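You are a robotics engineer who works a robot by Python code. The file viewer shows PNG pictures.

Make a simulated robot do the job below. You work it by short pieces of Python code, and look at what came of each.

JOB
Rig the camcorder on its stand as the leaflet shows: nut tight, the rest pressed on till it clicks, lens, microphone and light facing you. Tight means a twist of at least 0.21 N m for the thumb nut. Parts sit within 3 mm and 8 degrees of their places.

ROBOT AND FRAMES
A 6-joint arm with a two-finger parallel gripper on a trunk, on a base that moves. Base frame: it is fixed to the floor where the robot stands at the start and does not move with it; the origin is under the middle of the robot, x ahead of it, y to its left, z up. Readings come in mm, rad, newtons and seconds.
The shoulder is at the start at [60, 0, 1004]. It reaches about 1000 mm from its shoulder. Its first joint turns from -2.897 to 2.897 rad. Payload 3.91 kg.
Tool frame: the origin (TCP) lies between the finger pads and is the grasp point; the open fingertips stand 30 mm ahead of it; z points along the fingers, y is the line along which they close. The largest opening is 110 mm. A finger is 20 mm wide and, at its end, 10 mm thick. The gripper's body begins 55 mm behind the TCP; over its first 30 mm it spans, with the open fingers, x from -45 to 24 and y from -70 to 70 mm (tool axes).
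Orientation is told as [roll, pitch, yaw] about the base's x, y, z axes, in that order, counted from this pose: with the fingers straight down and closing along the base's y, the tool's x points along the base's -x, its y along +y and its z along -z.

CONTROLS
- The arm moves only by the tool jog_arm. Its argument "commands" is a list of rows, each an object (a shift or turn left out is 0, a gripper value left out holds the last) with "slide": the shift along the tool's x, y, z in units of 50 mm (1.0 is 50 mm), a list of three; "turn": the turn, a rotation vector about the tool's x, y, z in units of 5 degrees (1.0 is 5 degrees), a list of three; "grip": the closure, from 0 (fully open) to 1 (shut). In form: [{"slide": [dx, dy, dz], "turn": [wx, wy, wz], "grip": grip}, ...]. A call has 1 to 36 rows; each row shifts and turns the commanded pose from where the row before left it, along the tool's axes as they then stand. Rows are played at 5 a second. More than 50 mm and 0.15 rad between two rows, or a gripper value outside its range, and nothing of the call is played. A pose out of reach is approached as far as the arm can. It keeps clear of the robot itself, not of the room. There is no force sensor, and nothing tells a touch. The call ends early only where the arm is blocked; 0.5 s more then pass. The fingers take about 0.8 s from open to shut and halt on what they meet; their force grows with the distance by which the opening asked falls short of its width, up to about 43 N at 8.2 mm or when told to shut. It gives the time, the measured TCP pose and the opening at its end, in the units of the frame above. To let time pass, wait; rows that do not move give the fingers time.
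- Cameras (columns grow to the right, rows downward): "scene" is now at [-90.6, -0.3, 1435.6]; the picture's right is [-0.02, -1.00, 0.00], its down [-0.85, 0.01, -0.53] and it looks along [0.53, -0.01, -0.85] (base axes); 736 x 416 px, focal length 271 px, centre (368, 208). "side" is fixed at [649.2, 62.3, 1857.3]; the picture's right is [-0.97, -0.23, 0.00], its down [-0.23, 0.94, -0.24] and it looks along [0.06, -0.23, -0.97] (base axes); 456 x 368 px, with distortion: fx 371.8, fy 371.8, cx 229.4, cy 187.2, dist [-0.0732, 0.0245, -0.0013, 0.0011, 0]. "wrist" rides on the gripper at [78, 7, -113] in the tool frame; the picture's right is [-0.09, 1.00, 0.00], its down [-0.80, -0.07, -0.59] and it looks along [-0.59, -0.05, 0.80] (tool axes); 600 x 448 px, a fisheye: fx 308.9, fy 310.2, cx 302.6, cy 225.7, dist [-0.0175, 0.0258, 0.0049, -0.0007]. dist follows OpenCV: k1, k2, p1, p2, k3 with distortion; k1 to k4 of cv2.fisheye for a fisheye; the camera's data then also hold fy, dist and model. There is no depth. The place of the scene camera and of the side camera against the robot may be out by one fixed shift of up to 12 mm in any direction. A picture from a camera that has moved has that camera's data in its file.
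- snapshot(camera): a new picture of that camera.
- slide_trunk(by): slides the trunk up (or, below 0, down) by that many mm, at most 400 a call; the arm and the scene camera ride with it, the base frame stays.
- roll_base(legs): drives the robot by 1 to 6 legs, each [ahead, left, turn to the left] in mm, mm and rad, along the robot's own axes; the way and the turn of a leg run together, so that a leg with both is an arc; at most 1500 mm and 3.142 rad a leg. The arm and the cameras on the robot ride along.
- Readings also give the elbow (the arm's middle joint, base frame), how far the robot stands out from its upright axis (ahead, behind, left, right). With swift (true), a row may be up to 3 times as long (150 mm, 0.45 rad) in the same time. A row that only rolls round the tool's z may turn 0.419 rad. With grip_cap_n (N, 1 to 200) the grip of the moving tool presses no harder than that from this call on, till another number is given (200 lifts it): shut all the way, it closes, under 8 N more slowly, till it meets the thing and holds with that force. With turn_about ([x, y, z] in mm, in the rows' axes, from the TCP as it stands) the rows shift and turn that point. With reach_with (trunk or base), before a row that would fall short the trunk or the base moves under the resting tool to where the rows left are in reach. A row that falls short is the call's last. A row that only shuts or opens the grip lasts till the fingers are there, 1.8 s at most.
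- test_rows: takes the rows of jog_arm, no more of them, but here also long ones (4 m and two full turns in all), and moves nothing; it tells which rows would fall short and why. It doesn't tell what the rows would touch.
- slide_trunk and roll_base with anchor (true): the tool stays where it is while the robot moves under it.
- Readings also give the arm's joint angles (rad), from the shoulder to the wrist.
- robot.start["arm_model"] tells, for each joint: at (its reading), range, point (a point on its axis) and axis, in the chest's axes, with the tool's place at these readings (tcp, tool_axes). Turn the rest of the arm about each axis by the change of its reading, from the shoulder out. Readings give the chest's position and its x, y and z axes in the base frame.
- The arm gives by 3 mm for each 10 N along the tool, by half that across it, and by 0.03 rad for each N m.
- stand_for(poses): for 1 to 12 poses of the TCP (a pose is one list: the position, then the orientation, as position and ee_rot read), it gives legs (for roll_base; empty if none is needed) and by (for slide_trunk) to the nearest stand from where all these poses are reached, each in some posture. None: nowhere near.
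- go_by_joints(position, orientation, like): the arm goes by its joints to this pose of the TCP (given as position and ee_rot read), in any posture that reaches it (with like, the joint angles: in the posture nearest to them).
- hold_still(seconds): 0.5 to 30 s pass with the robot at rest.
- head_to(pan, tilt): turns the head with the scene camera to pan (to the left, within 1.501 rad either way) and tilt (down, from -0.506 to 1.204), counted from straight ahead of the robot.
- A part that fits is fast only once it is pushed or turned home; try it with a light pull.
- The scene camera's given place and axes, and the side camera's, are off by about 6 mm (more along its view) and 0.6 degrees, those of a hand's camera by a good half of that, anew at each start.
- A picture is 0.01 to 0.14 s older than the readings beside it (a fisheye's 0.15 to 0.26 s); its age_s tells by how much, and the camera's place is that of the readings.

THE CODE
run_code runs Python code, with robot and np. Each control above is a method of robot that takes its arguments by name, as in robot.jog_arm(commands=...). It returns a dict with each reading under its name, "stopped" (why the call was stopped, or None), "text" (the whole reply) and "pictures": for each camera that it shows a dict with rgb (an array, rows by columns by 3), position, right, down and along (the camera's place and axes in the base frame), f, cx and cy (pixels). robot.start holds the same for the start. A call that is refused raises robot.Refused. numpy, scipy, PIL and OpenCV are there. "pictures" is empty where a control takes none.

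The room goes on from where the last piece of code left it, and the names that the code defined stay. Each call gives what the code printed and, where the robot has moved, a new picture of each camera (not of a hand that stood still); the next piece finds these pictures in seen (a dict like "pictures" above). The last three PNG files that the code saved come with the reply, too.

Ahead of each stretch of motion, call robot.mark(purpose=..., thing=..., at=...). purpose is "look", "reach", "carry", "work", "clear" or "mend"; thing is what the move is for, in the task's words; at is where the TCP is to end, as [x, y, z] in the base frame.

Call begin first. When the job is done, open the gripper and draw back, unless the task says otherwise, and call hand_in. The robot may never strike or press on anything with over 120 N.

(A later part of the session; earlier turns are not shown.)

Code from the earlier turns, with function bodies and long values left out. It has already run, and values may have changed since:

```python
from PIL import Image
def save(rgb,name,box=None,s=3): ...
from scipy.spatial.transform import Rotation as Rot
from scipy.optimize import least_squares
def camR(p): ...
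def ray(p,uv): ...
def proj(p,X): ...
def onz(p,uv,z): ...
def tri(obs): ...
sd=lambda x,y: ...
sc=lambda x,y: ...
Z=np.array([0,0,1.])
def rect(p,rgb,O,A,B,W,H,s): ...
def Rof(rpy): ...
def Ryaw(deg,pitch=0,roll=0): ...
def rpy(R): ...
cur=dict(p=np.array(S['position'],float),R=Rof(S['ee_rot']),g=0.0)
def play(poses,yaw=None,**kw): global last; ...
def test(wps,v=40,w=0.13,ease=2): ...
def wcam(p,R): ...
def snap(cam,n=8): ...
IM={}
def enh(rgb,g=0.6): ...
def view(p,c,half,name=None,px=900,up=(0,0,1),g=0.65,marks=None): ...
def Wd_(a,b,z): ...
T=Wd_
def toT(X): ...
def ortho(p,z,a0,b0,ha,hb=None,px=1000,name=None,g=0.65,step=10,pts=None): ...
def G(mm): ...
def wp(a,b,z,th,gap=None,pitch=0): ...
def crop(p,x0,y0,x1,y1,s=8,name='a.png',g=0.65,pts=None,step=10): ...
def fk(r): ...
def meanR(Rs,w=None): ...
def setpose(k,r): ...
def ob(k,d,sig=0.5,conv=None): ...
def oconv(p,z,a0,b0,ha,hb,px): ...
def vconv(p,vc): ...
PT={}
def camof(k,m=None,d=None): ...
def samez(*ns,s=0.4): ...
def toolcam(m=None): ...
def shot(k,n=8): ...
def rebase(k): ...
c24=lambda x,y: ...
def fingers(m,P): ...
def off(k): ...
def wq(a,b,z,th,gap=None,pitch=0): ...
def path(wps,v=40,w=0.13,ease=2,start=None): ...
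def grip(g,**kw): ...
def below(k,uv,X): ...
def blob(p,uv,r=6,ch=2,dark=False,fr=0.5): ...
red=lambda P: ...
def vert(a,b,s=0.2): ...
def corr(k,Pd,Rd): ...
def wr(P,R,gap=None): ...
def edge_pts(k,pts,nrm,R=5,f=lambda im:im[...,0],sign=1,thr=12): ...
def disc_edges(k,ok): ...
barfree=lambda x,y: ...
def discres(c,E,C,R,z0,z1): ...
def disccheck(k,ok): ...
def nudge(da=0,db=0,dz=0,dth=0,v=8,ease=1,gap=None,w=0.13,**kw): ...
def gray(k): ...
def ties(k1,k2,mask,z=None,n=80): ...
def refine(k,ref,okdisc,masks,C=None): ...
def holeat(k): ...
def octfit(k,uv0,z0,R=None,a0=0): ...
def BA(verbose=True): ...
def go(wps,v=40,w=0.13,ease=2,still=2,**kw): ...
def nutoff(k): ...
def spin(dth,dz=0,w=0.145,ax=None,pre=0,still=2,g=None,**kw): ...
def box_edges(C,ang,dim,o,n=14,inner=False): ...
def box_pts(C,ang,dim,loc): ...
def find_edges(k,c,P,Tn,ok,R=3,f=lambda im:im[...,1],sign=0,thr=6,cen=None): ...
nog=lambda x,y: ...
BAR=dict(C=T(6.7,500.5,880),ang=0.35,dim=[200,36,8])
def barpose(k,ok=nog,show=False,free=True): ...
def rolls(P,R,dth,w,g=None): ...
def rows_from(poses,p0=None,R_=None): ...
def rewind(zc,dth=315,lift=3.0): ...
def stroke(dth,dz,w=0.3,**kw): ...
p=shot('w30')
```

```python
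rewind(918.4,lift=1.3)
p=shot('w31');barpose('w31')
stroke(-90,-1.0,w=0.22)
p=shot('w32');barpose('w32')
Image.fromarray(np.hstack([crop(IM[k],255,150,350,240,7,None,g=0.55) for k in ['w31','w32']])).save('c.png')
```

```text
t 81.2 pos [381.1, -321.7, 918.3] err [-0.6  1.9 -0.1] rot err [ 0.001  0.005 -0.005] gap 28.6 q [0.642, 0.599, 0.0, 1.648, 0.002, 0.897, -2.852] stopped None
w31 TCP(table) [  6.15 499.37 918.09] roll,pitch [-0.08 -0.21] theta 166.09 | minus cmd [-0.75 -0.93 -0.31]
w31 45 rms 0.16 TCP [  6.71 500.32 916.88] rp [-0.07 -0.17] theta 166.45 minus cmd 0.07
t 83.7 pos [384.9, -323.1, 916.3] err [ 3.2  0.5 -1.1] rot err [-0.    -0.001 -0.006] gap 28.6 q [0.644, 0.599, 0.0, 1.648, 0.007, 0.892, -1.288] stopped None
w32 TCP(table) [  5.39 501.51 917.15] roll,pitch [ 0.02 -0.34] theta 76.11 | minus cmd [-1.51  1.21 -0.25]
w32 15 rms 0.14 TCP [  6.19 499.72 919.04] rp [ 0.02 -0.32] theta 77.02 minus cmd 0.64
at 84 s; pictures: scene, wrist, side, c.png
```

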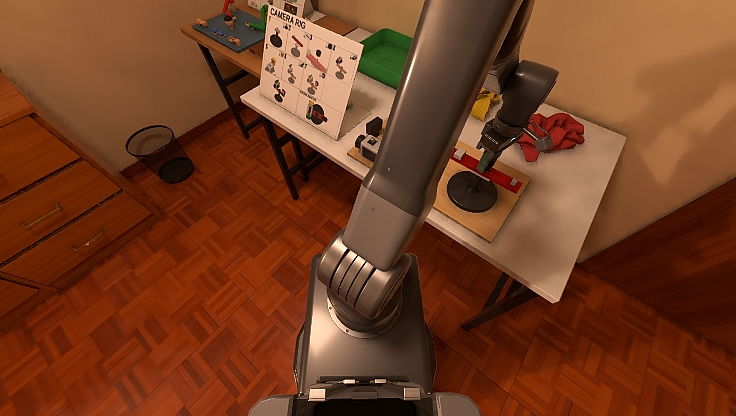

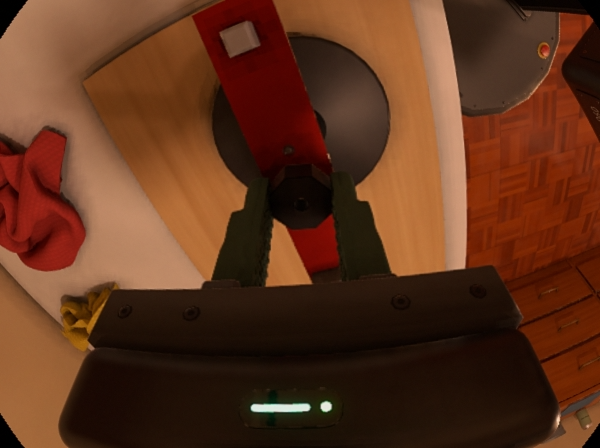

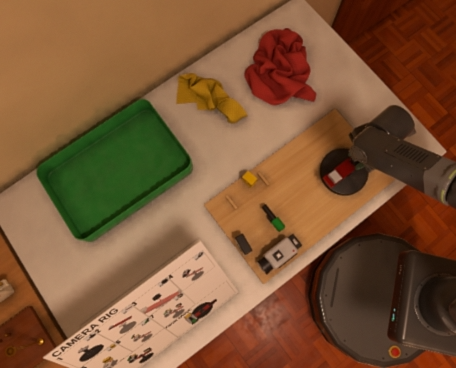

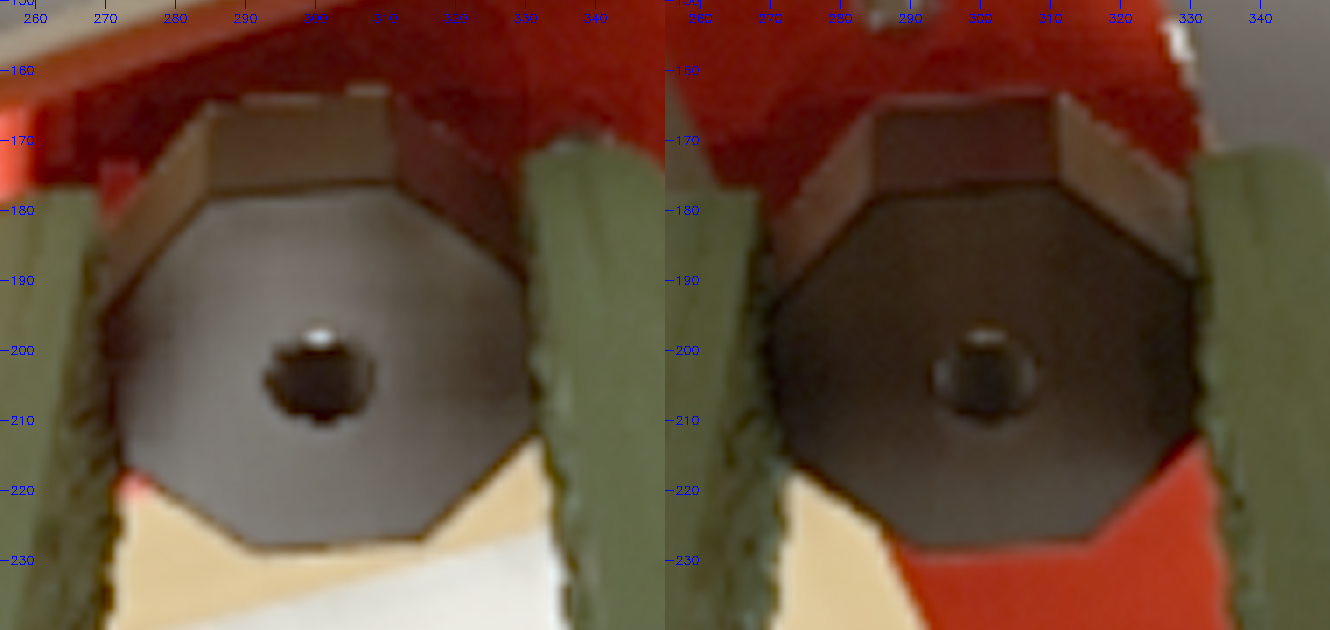

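```python
stroke(-90,-0.4,w=0.22)
p=shot('w33');barpose('w33')
Image.fromarray(np.hstack([crop(IM[k],255,150,350,240,7,None,g=0.55) for k in ['w29','w33']])).save('c.png')
```

```text
t 86.2 pos [383.6, -323.1, 917.0] err [1.9 0.5 0. ] rot err [-0.007 -0.001 -0.005] gap 28.6 q [0.642, 0.599, 0.0, 1.649, 0.0, 0.888, 0.29] stopped None
w33 TCP(table) [  6.03 501.13 917.09] roll,pitch [ 0.12 -0.22] theta -13.88 | minus cmd [-0.87  0.83  0.09]
w33 46 rms 0.16 TCP [  6.34 501.1  916.52] rp [ 0.04 -0.17] theta -13.19 minus cmd 0.43
at 86 s; pictures: scene, wrist, side, c.png
```

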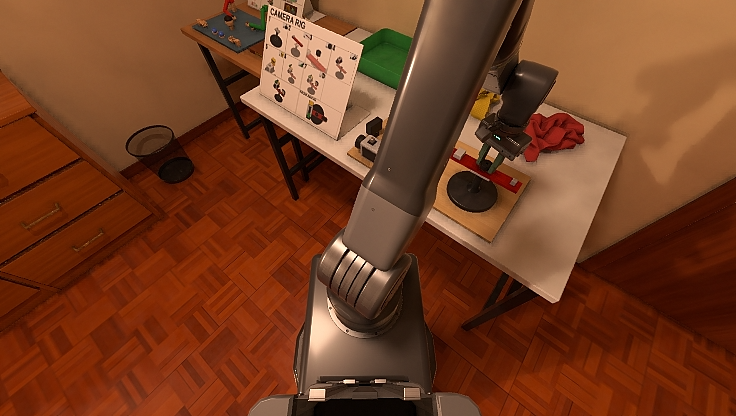

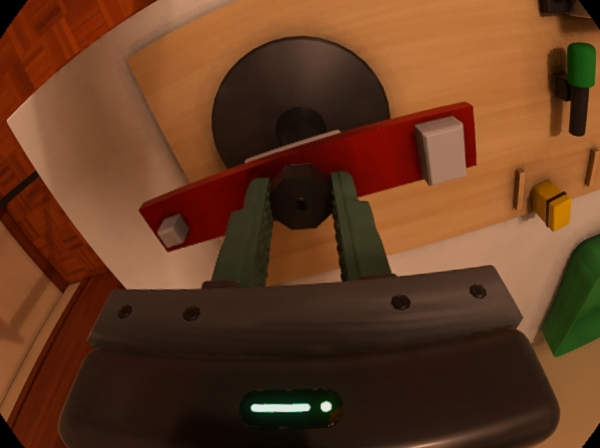

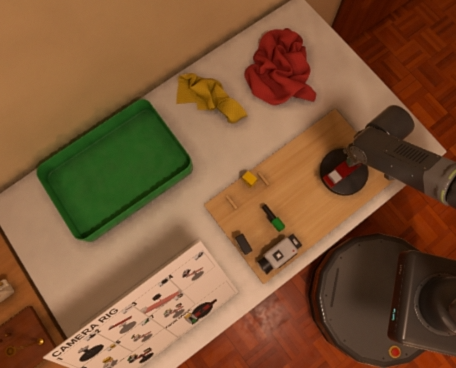

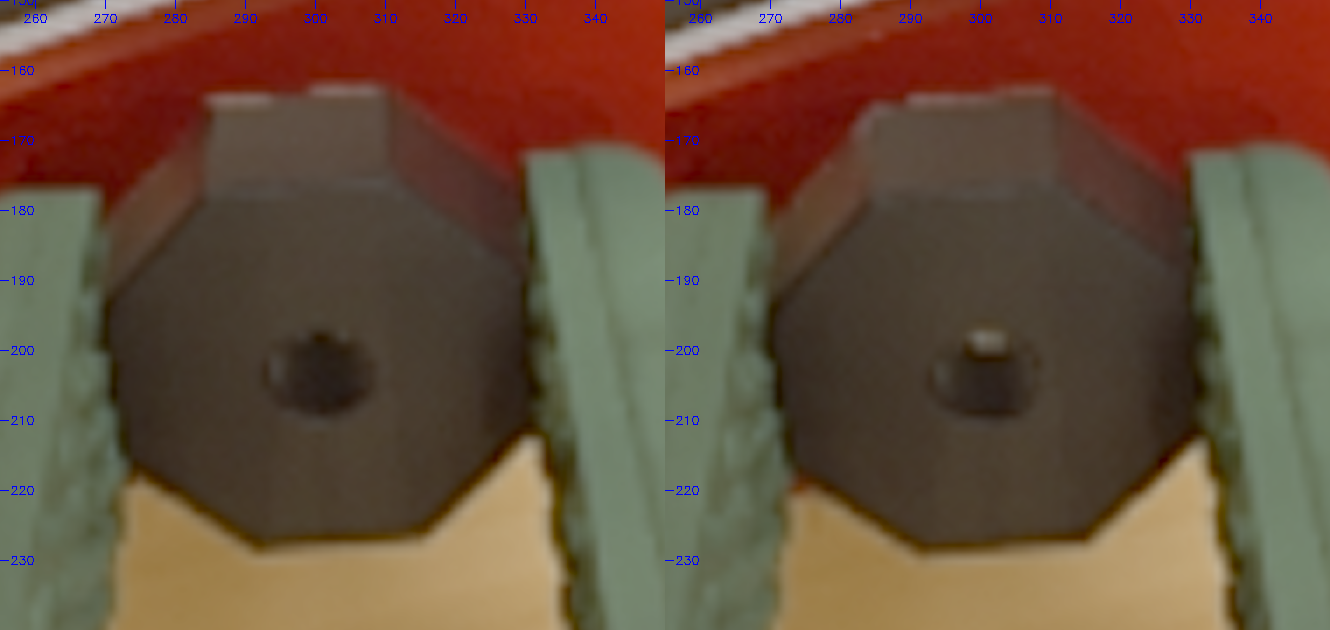

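```python
NW=[34]
def step(dth,dz=0,w=0.22):
    r=stroke(dth,dz,w=w);k='w%d'%NW[0];NW[0]+=1;shot(k);barpose(k)
    lag=Rot.from_matrix(IM[k]['tR']@cur['R'].T).as_rotvec()[2];print('lag',round(lag,4),'gap',r['finger_gap'])
    return lag>0.005 or r['finger_gap']>28.9 or bool(r['stopped'])
for d in [-70,-65]:
    if step(d,-0.2): break
k='w%d'%(NW[0]-1)
Image.fromarray(np.hstack([crop(IM[k],255,150,350,240,7,None,g=0.55) for k in ['w30',k]])).save('c.png')
```

```text
t 88.3 pos [381.1, -323.7, 916.7] err [-0.6 -0.1 -0.1] rot err [-0.005  0.002 -0.005] gap 28.6 q [0.641, 0.599, 0.0, 1.653, -0.003, 0.887, 1.515] stopped None
w34 TCP(table) [  7.29 500.2  916.79] roll,pitch [ 0.11 -0.06] theta -83.9 | minus cmd [ 0.39 -0.1  -0.01]
w34 11 rms 0.14 TCP [  7.29 500.65 916.86] rp [ 0.11 -0.06] theta -83.5 minus cmd 0.11
lag -0.0049 gap 28.6
t 90.4 pos [381.6, -322.4, 917.0] err [-0.1  1.2  0.4] rot err [-0.004  0.005 -0.005] gap 28.6 q [0.641, 0.599, 0.0, 1.653, -0.003, 0.89, 2.653] stopped None
w35 TCP(table) [  6.21 499.46 916.85] roll,pitch [ 0.03 -0.09] theta -149.0 | minus cmd [-0.69 -0.84  0.25]
w35 44 rms 0.22 TCP [  6.39 500.49 915.98] rp [ 0.25 -0.04] theta -148.42 minus cmd 0.2
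lag -0.0066 gap 28.6
at 90 s; pictures: scene, wrist, side, c.png
```

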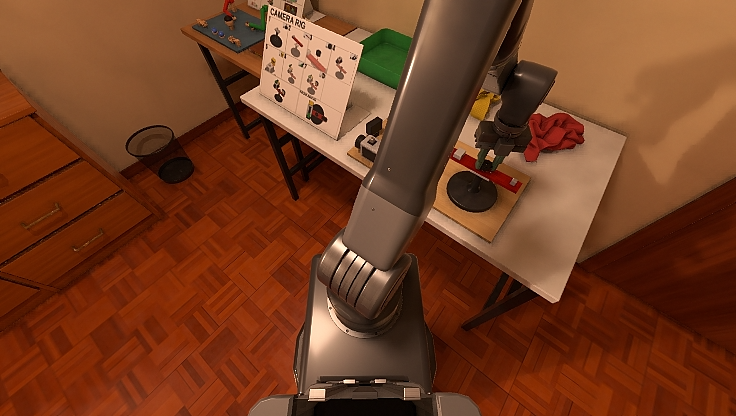

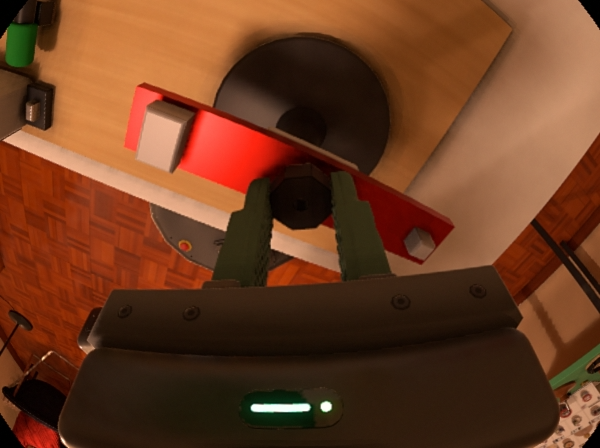

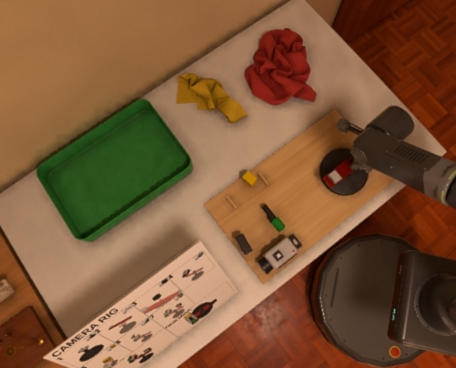

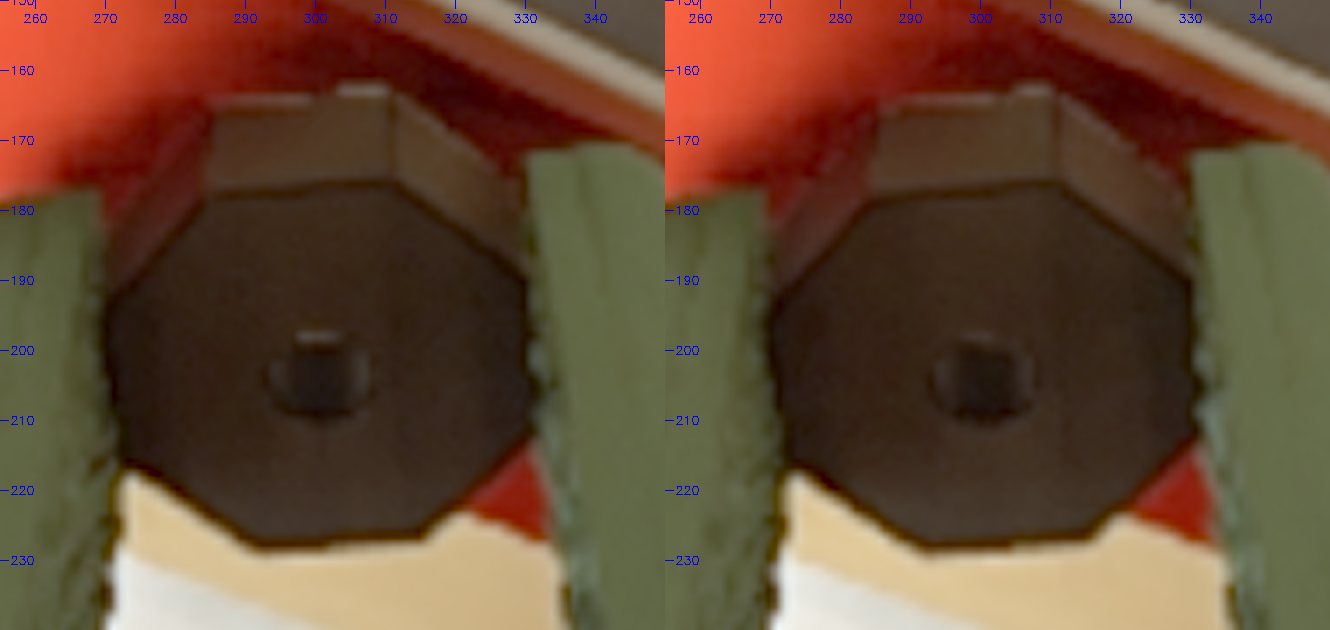

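```python
rewind(917.4,lift=0.8)
shot('w36');barpose('w36');NW[0]=37
for d in [-60,-60,-60]:
    if step(d,-0.3): break
k='w%d'%(NW[0]-1)
Image.fromarray(np.hstack([crop(IM[k],255,150,350,240,7,None,g=0.55) for k in ['w36',k]])).save('c.png')
```

```text
t 96.7 pos [381.4, -322.6, 917.5] err [-0.3  1.   0.1] rot err [-0.     0.004 -0.004] gap 28.6 q [0.641, 0.599, 0.0, 1.649, 0.0, 0.897, -2.852] stopped None
w36 TCP(table) [  6.21 499.62 917.52] roll,pitch [-0.03 -0.21] theta 166.19 | minus cmd [-0.69 -0.68  0.12]
w36 45 rms 0.16 TCP [  6.84 500.48 916.74] rp [-0.13 -0.15] theta 166.47 minus cmd 0.09
t 98.8 pos [383.5, -321.9, 916.8] err [ 1.8  1.7 -0.3] rot err [ 0.002  0.003 -0.006] gap 28.6 q [0.642, 0.599, 0.0, 1.648, 0.005, 0.895, -1.806] stopped None
w37 TCP(table) [  5.03 500.3  917.35] roll,pitch [ 0.07 -0.28] theta 106.03 | minus cmd [-1.87  0.    0.25]
w37 11 rms 0.16 TCP [  5.02 500.77 917.39] rp [ 0.07 -0.28] theta 106.49 minus cmd 0.11
lag -0.0061 gap 28.6
t 100.7 pos [383.8, -322.4, 916.6] err [ 2.1  1.2 -0.2] rot err [-0.003 -0.002 -0.002] gap 28.6 q [0.642, 0.599, 0.0, 1.649, 0.003, 0.89, -0.764] stopped None
w38 TCP(table) [  5.27 501.07 916.87] roll,pitch [ 0.04 -0.24] theta 46.33 | minus cmd [-1.63  0.77  0.07]
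w38 32 rms 0.12 TCP [  6.53 500.69 916.93] rp [ 0.11 -0.27] theta 46.79 minus cmd 0.41
lag -0.0008 gap 28.6
t 102.6 pos [382.2, -323.0, 917.4] err [0.5 0.6 0.9] rot err [-0.004  0.001 -0.001] gap 28.6 q [0.641, 0.6, 0.0, 1.649, -0.002, 0.89, 0.286] stopped None
w39 TCP(table) [  6.43 500.52 917.16] roll,pitch [ 0.05 -0.08] theta -13.6 | minus cmd [-0.47  0.22  0.66]
w39 46 rms 0.16 TCP [  6.33 501.05 916.46] rp [-0.02 -0.05] theta -12.95 minus cmd 0.67
lag 0.0003 gap 28.6
at 103 s; pictures: scene, wrist, side, c.png
```

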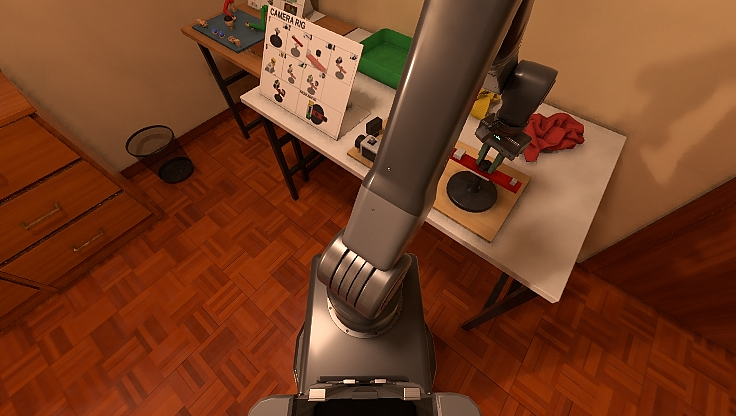

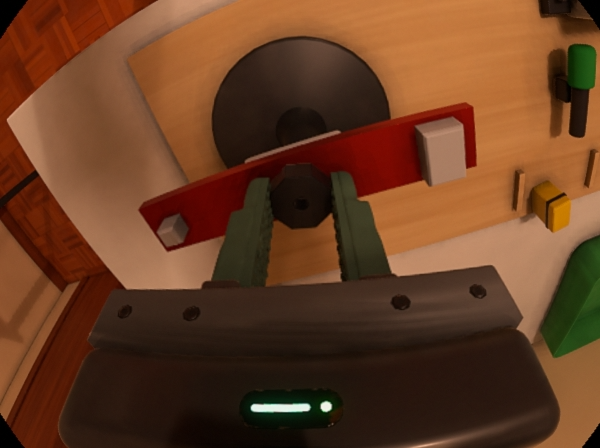

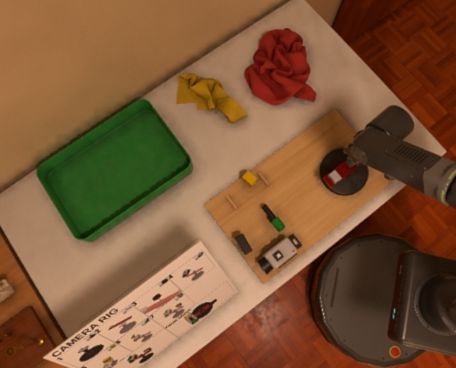

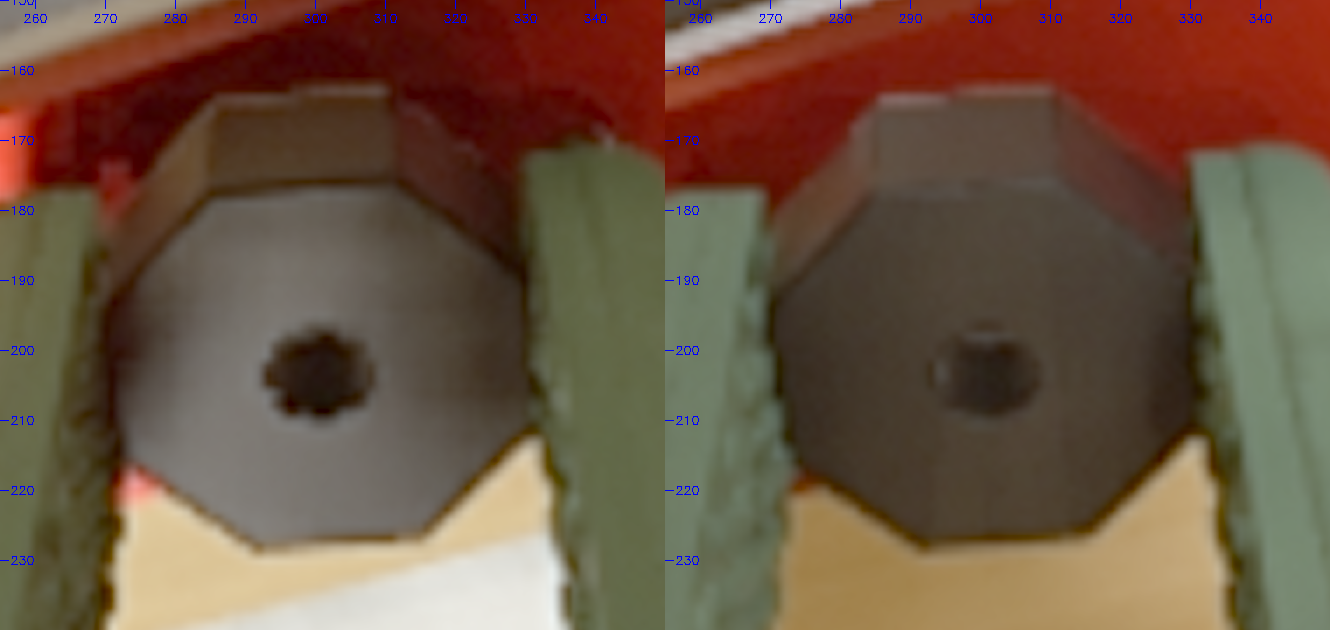

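```python
import io,contextlib
def nutz(k):
    with contextlib.redirect_stdout(io.StringIO()): d=barpose(k)
    c=camof(k,None,d);R=c['TR'];ax=BAR['C'].copy()
    ex=R[:,0]*[1,1,0];ey=R[:,1]*[1,1,0]
    def pts(z): return np.array([np.r_[ax[:2],z]-14.6*ex+s*ey for s in np.linspace(-4,4,9)])
    z=904.5 if k not in('w23','w25') else 906
    for it in range(2):
        i,q,n=find_edges(k,c,pts(z),np.tile(ey,(9,1)),lambda x,y:True,R=4,f=lambda im:im[...,0],sign=1,cen=np.r_[ax[:2],z])
        s=least_squares(lambda z:((proj(c,pts(z[0])[i])-q)*n).sum(1),[z]);z=s.x[0]
    return round(z-884,2),q[:,1].mean().round(2),toT(c['TP']).round(2)
for grp in [[('w23',0),('w26',315),('w28',630),('w31',945),('w36',1260)],[('w25',315),('w27',630),('w30',945),('w35',1260)],[('w29',810),('w33',1125),('w39',1440)],[('w24',121),('w38',1380)]]:
    for k,a in grp: print(k,a,nutz(k))
    print()
Image.fromarray(np.hstack([crop(IM[k],288,192,314,216,10,None,g=0.45) for k in ['w23','w26','w28','w31','w36']])).save('c.png')
```

```text
w23 0 (np.float64(23.1), np.float64(230.93), array([  7.22, 502.02, 920.05]))
w26 315 (np.float64(22.32), np.float64(226.75), array([  6.69, 500.55, 920.68]))
w28 630 (np.float64(21.4), np.float64(228.06), array([  6.61, 500.24, 918.13]))
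w31 945 (np.float64(20.56), np.float64(228.78), array([  6.71, 500.32, 916.88]))
w36 1260 (np.float64(19.53), np.float64(228.0), array([  6.84, 500.48, 916.74]))

w25 315 (np.float64(21.9), np.float64(230.94), array([  5.56, 501.95, 919.09]))
w27 630 (np.float64(20.79), np.float64(227.0), array([  6.21, 500.64, 919.31]))
w30 945 (np.float64(20.06), np.float64(228.47), array([  6.47, 500.43, 916.91]))
w35 1260 (np.float64(19.22), np.float64(228.79), array([  6.39, 500.49, 915.98]))

w29 810 (np.float64(21.35), np.float64(227.97), array([  6.33, 501.34, 917.68]))
w33 1125 (np.float64(20.54), np.float64(228.71), array([  6.34, 501.1 , 916.52]))
w39 1440 (np.float64(19.66), np.float64(227.89), array([  6.33, 501.05, 916.46]))

w24 121 (np.float64(23.2), np.float64(230.69), array([  7.71, 499.58, 919.98]))
w38 1380 (np.float64(19.95), np.float64(227.77), array([  6.53, 500.69, 916.93]))
at 103 s; pictures: c.png
```

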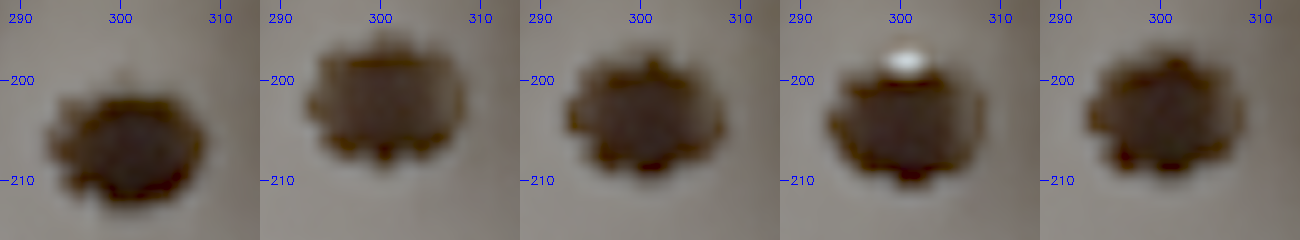

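```python
for d in [-70,-65]:
    if step(d,-0.3): break
k='w%d'%(NW[0]-1);print(nutz(k))
Image.fromarray(np.hstack([crop(IM[k],255,150,350,240,7,None,g=0.55) for k in ['w35',k]])).save('c.png')
```

```text
t 104.9 pos [382.9, -322.9, 915.9] err [ 1.2  0.7 -0.3] rot err [ 0.005  0.004 -0.003] gap 29.6 q [0.644, 0.602, 0.0, 1.648, 0.005, 0.894, 1.508] stopped None
w40 TCP(table) [  5.87 500.5  916.2 ] roll,pitch [-0.22  0.32] theta -83.87 | minus cmd [-1.03  0.2  -0.  ]
w40 11 rms 0.12 TCP [  5.87 500.81 915.98] rp [-0.22  0.32] theta -83.53 minus cmd 0.09
lag -0.0044 gap 29.6
(np.float64(19.55), np.float64(230.53), array([  5.87, 500.81, 915.98]))
at 105 s; pictures: scene, wrist, side, c.png
```

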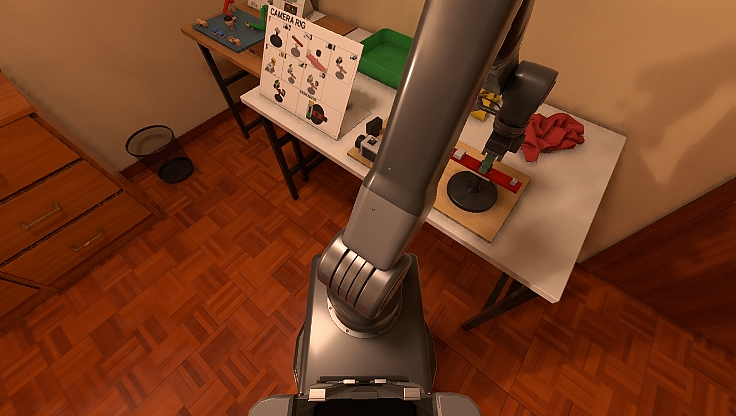

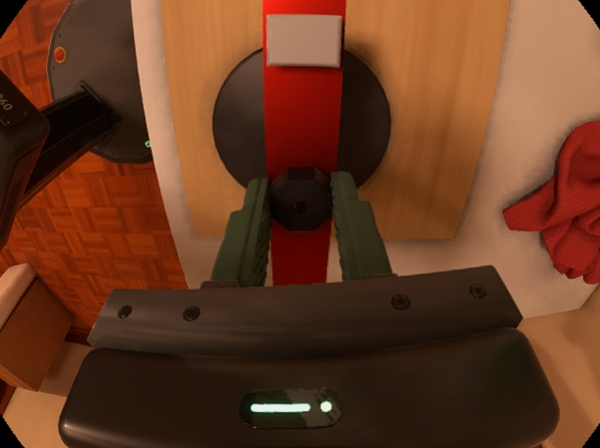

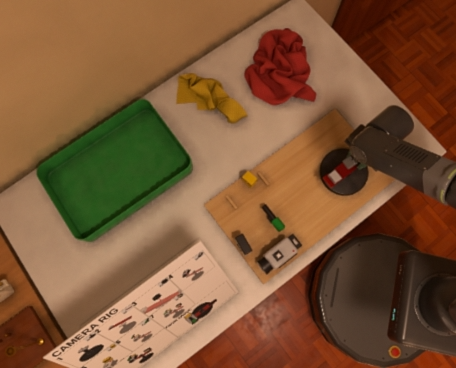

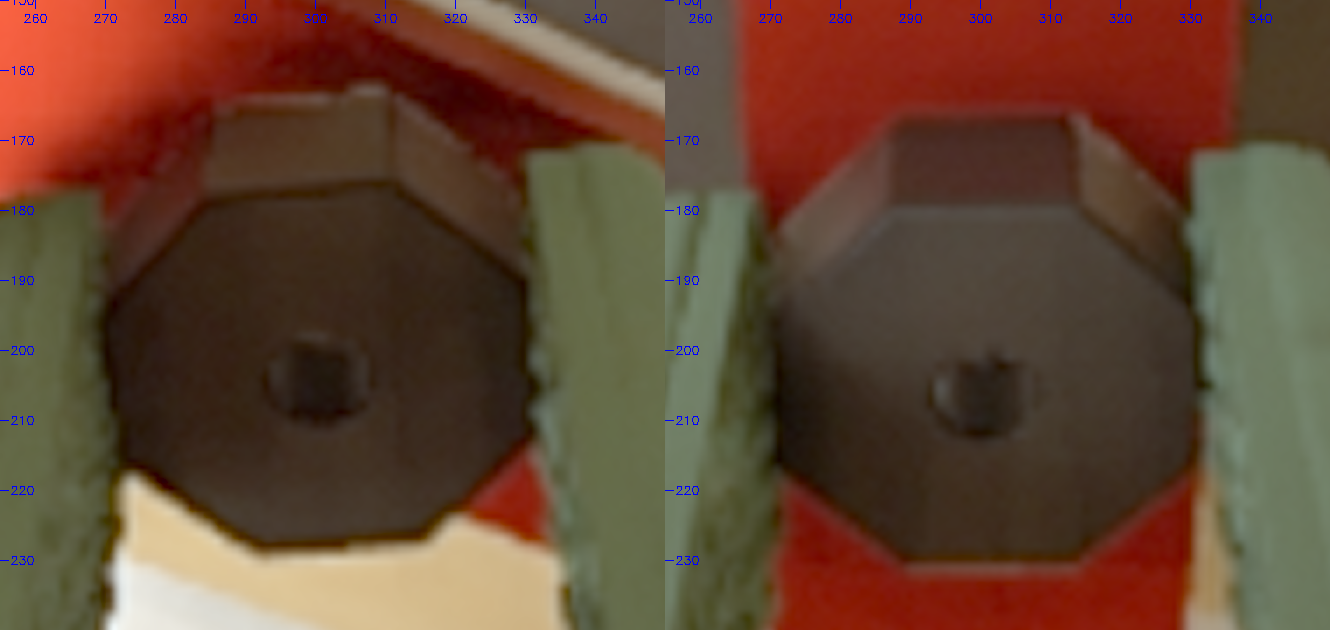

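```python
def nutang(k):
    tc=toolcam();x=np.array([-1.,0,13,0.])
    best=None
    for a0 in np.radians([0,6,12,18]):
        x=np.array([-1.,0,13,a0])
        for it in range(3):
            def geo(x):
                P=[];Tn=[]
                for an in np.radians([135,180,225,0,45,-45])+x[3]:
                    n=np.array([np.cos(an),np.sin(an),0]);t=np.array([-n[1],n[0],0])
                    for s in np.linspace(-4,4,7): P.append(np.r_[x[:2],13]+14.65*n+s*t);Tn.append(t)
                return np.array(P),np.array(Tn)
            P,Tn=geo(x);i,q,n=find_edges(k,tc,P,Tn,lambda a,b:274<a<328,R=3-0.7*it,f=lambda im:im[...,0],thr=2)
            s=least_squares(lambda x:np.r_[((proj(tc,geo(x)[0][i])-q)*n).sum(1),x[2]-13],x,loss='soft_l1',f_scale=.3);x=s.x
        sc_=len(i)-3*s.cost
        if best is None or sc_>best[0]: best=(sc_,x,len(i))
    return best[1][:2].round(2),np.degrees(best[1][3]).round(2),best[2]
print(nutang('w35'),nutang('w34'),nutang('w40'))
P,R=cur['p'],cur['R']
ps=[(P,R,1.0)]+[(P,R@Rot.from_rotvec([0,0,np.radians(a)]).as_matrix(),None) for a in [1,2,3,4,5,6,6,6]]
play(ps,cur['yaw']-6,grip_cap_n=20)
k='w41';shot(k);barpose(k);print('lag',Rot.from_matrix(IM[k]['tR']@cur['R'].T).as_rotvec()[2],nutang(k))
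Image.fromarray(np.hstack([crop(IM[k],255,150,350,240,7,None,g=0.55) for k in ['w40',k]])).save('c.png')
```

```text
(array([ 0.11, -0.03]), np.float64(-1.44), 39) (array([ 0.  , -0.01]), np.float64(-1.14), 38) (array([-1.38, -0.37]), np.float64(5.31), 39)
t 106.8 pos [383.2, -322.4, 915.8] err [ 1.5  1.2 -0.4] rot err [-0.004  0.004  0.006] gap 29.5 q [0.641, 0.6, 0.0, 1.651, 0.0, 0.888, 1.609] stopped None
w41 TCP(table) [  5.12 500.6  916.14] roll,pitch [0.02 0.02] theta -89.31 | minus cmd [-1.78  0.3  -0.06]
w41 11 rms 0.21 TCP [  5.12 500.38 915.94] rp [0.02 0.01] theta -88.93 minus cmd 0.68
lag 0.005445141396873316 (array([-2.05, -0.17]), np.float64(1.48), 33)
at 107 s; pictures: scene, wrist, side, c.png
```

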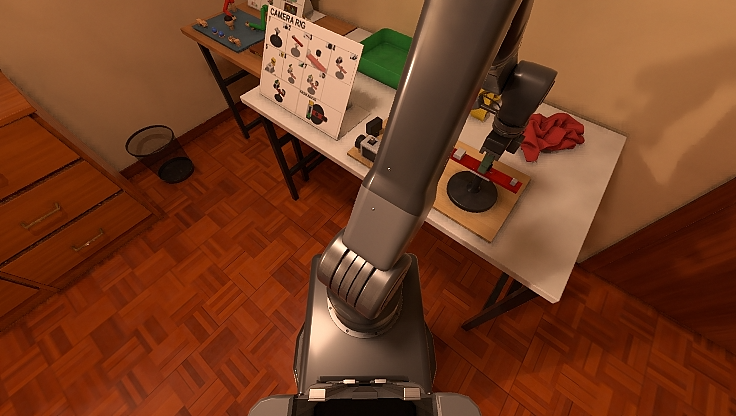

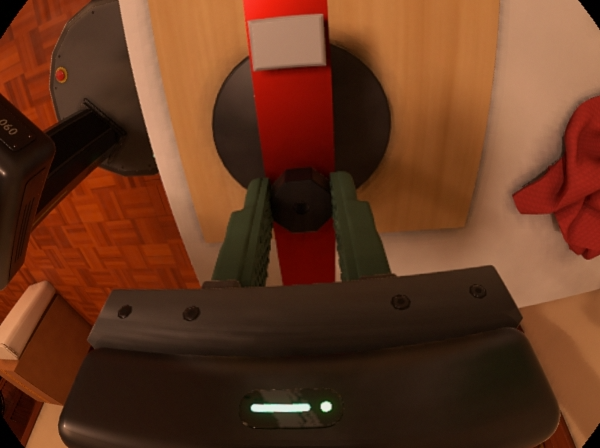

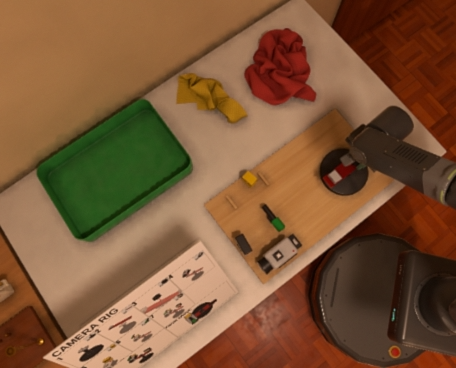

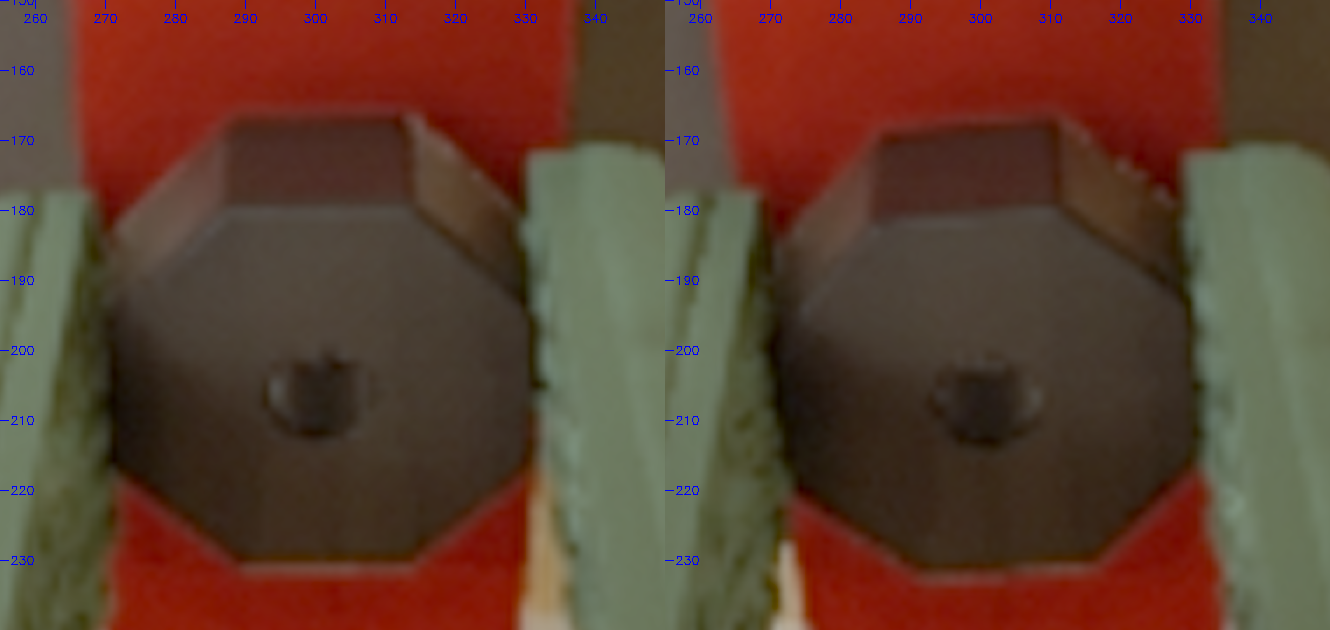

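```python
P,R=cur['p'],cur['R']
play([(P,R@Rot.from_rotvec([0,0,np.radians(a)]).as_matrix(),None) for a in [0.7,1.4,2,2,2]],cur['yaw']-2)
k='w42';shot(k);barpose(k);print('lag',Rot.from_matrix(IM[k]['tR']@cur['R'].T).as_rotvec()[2],nutang(k))
Image.fromarray(np.hstack([crop(IM[k],255,150,350,240,7,None,g=0.55) for k in ['w41',k]])).save('c.png')
```

```text
t 107.9 pos [383.1, -320.9, 916.0] err [ 1.4  2.7 -0.2] rot err [-0.001  0.001  0.011] gap 29.5 q [0.641, 0.6, 0.0, 1.651, 0.002, 0.888, 1.639] stopped None
w42 TCP(table) [  4.61 500.29 916.03] roll,pitch [0.01 0.16] theta -91.1 | minus cmd [-2.29 -0.01 -0.17]
w42 10 rms 0.25 TCP [  4.6  500.84 915.4 ] rp [0.01 0.15] theta -90.57 minus cmd 1.05
lag 0.009115856421970991 (array([-2.17, -0.37]), np.float64(-2.25), 31)
at 108 s; pictures: scene, wrist, side, c.png
```

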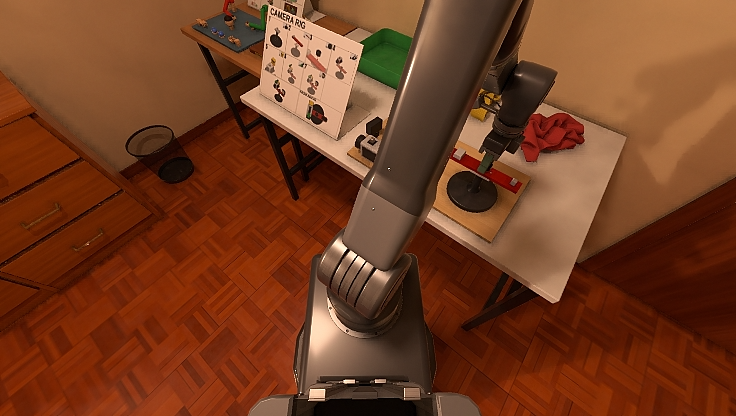

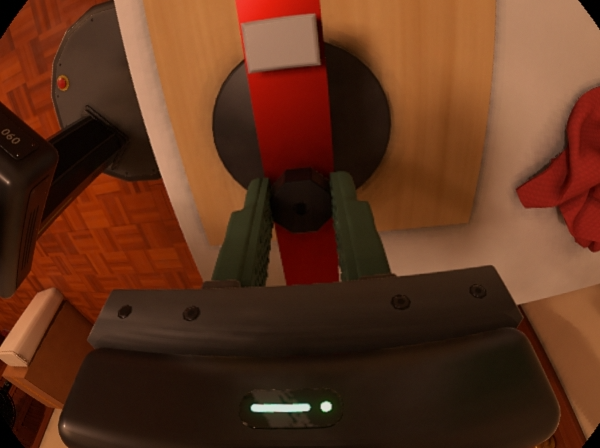

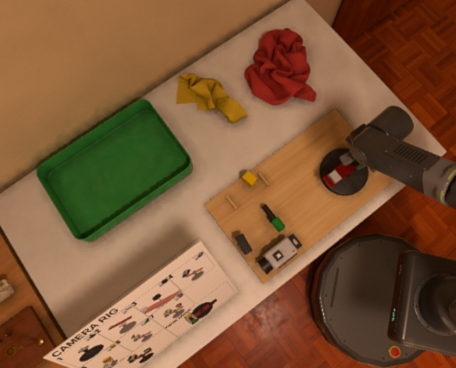

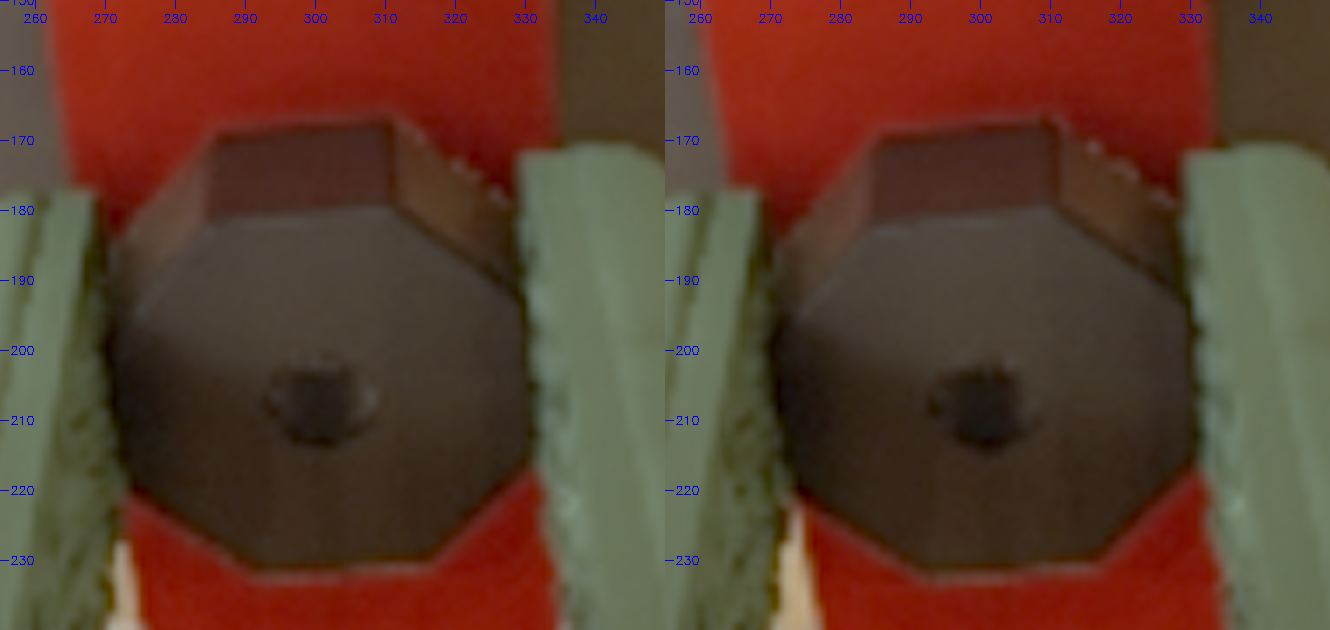

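```python
OFF=np.array([-1.2,0,-2.0])
robot.mark(purpose='clear',thing='thumb nut',at=T(6,500,955).tolist())
P,R=cur['p'],cur['R']
ps,y=path([wq(5,500,942,-91,76),wq(-40,490,968,-91),wq(-240,440,950,-90.5),wq(-306,427,905,-90)],v=42)
ps=[(P,R,G(76))]+[(a,b,None) for a,b,g in ps]
play(ps[:5],cur['yaw'],grip_cap_n=200) if 0 else None
robot.mark(purpose='reach',thing='camcorder',at=T(-306,427,830).tolist())
play(ps+[ps[-1]]*2,y,grip_cap_n=200)
p=shot('w43'); save(enh(p['rgb']),'a.png',None,2.4)
c=camof('w43');crop(p,215,20,390,285,4.5,'b.png',g=0.8,pts=proj(c,[PT[n] for n in ['red','mpeg','bpeg','shB','shF']]))
```

```text
t 112.1 pos [526.7, -38.2, 905.4] err [ 3.3 -1.8 -1.6] rot err [-0.001  0.002 -0.007] gap 75.7 q [-0.059, 0.639, 0.0, 1.621, -0.003, 0.883, 2.328] stopped None
w43 TCP(table) [-305.64  430.09  905.79] roll,pitch [-0.02 -0.13] theta -90.38 | minus cmd [-0.84  3.09 -1.21]
at 112 s; pictures: scene, wrist, side, a.png, b.png
```

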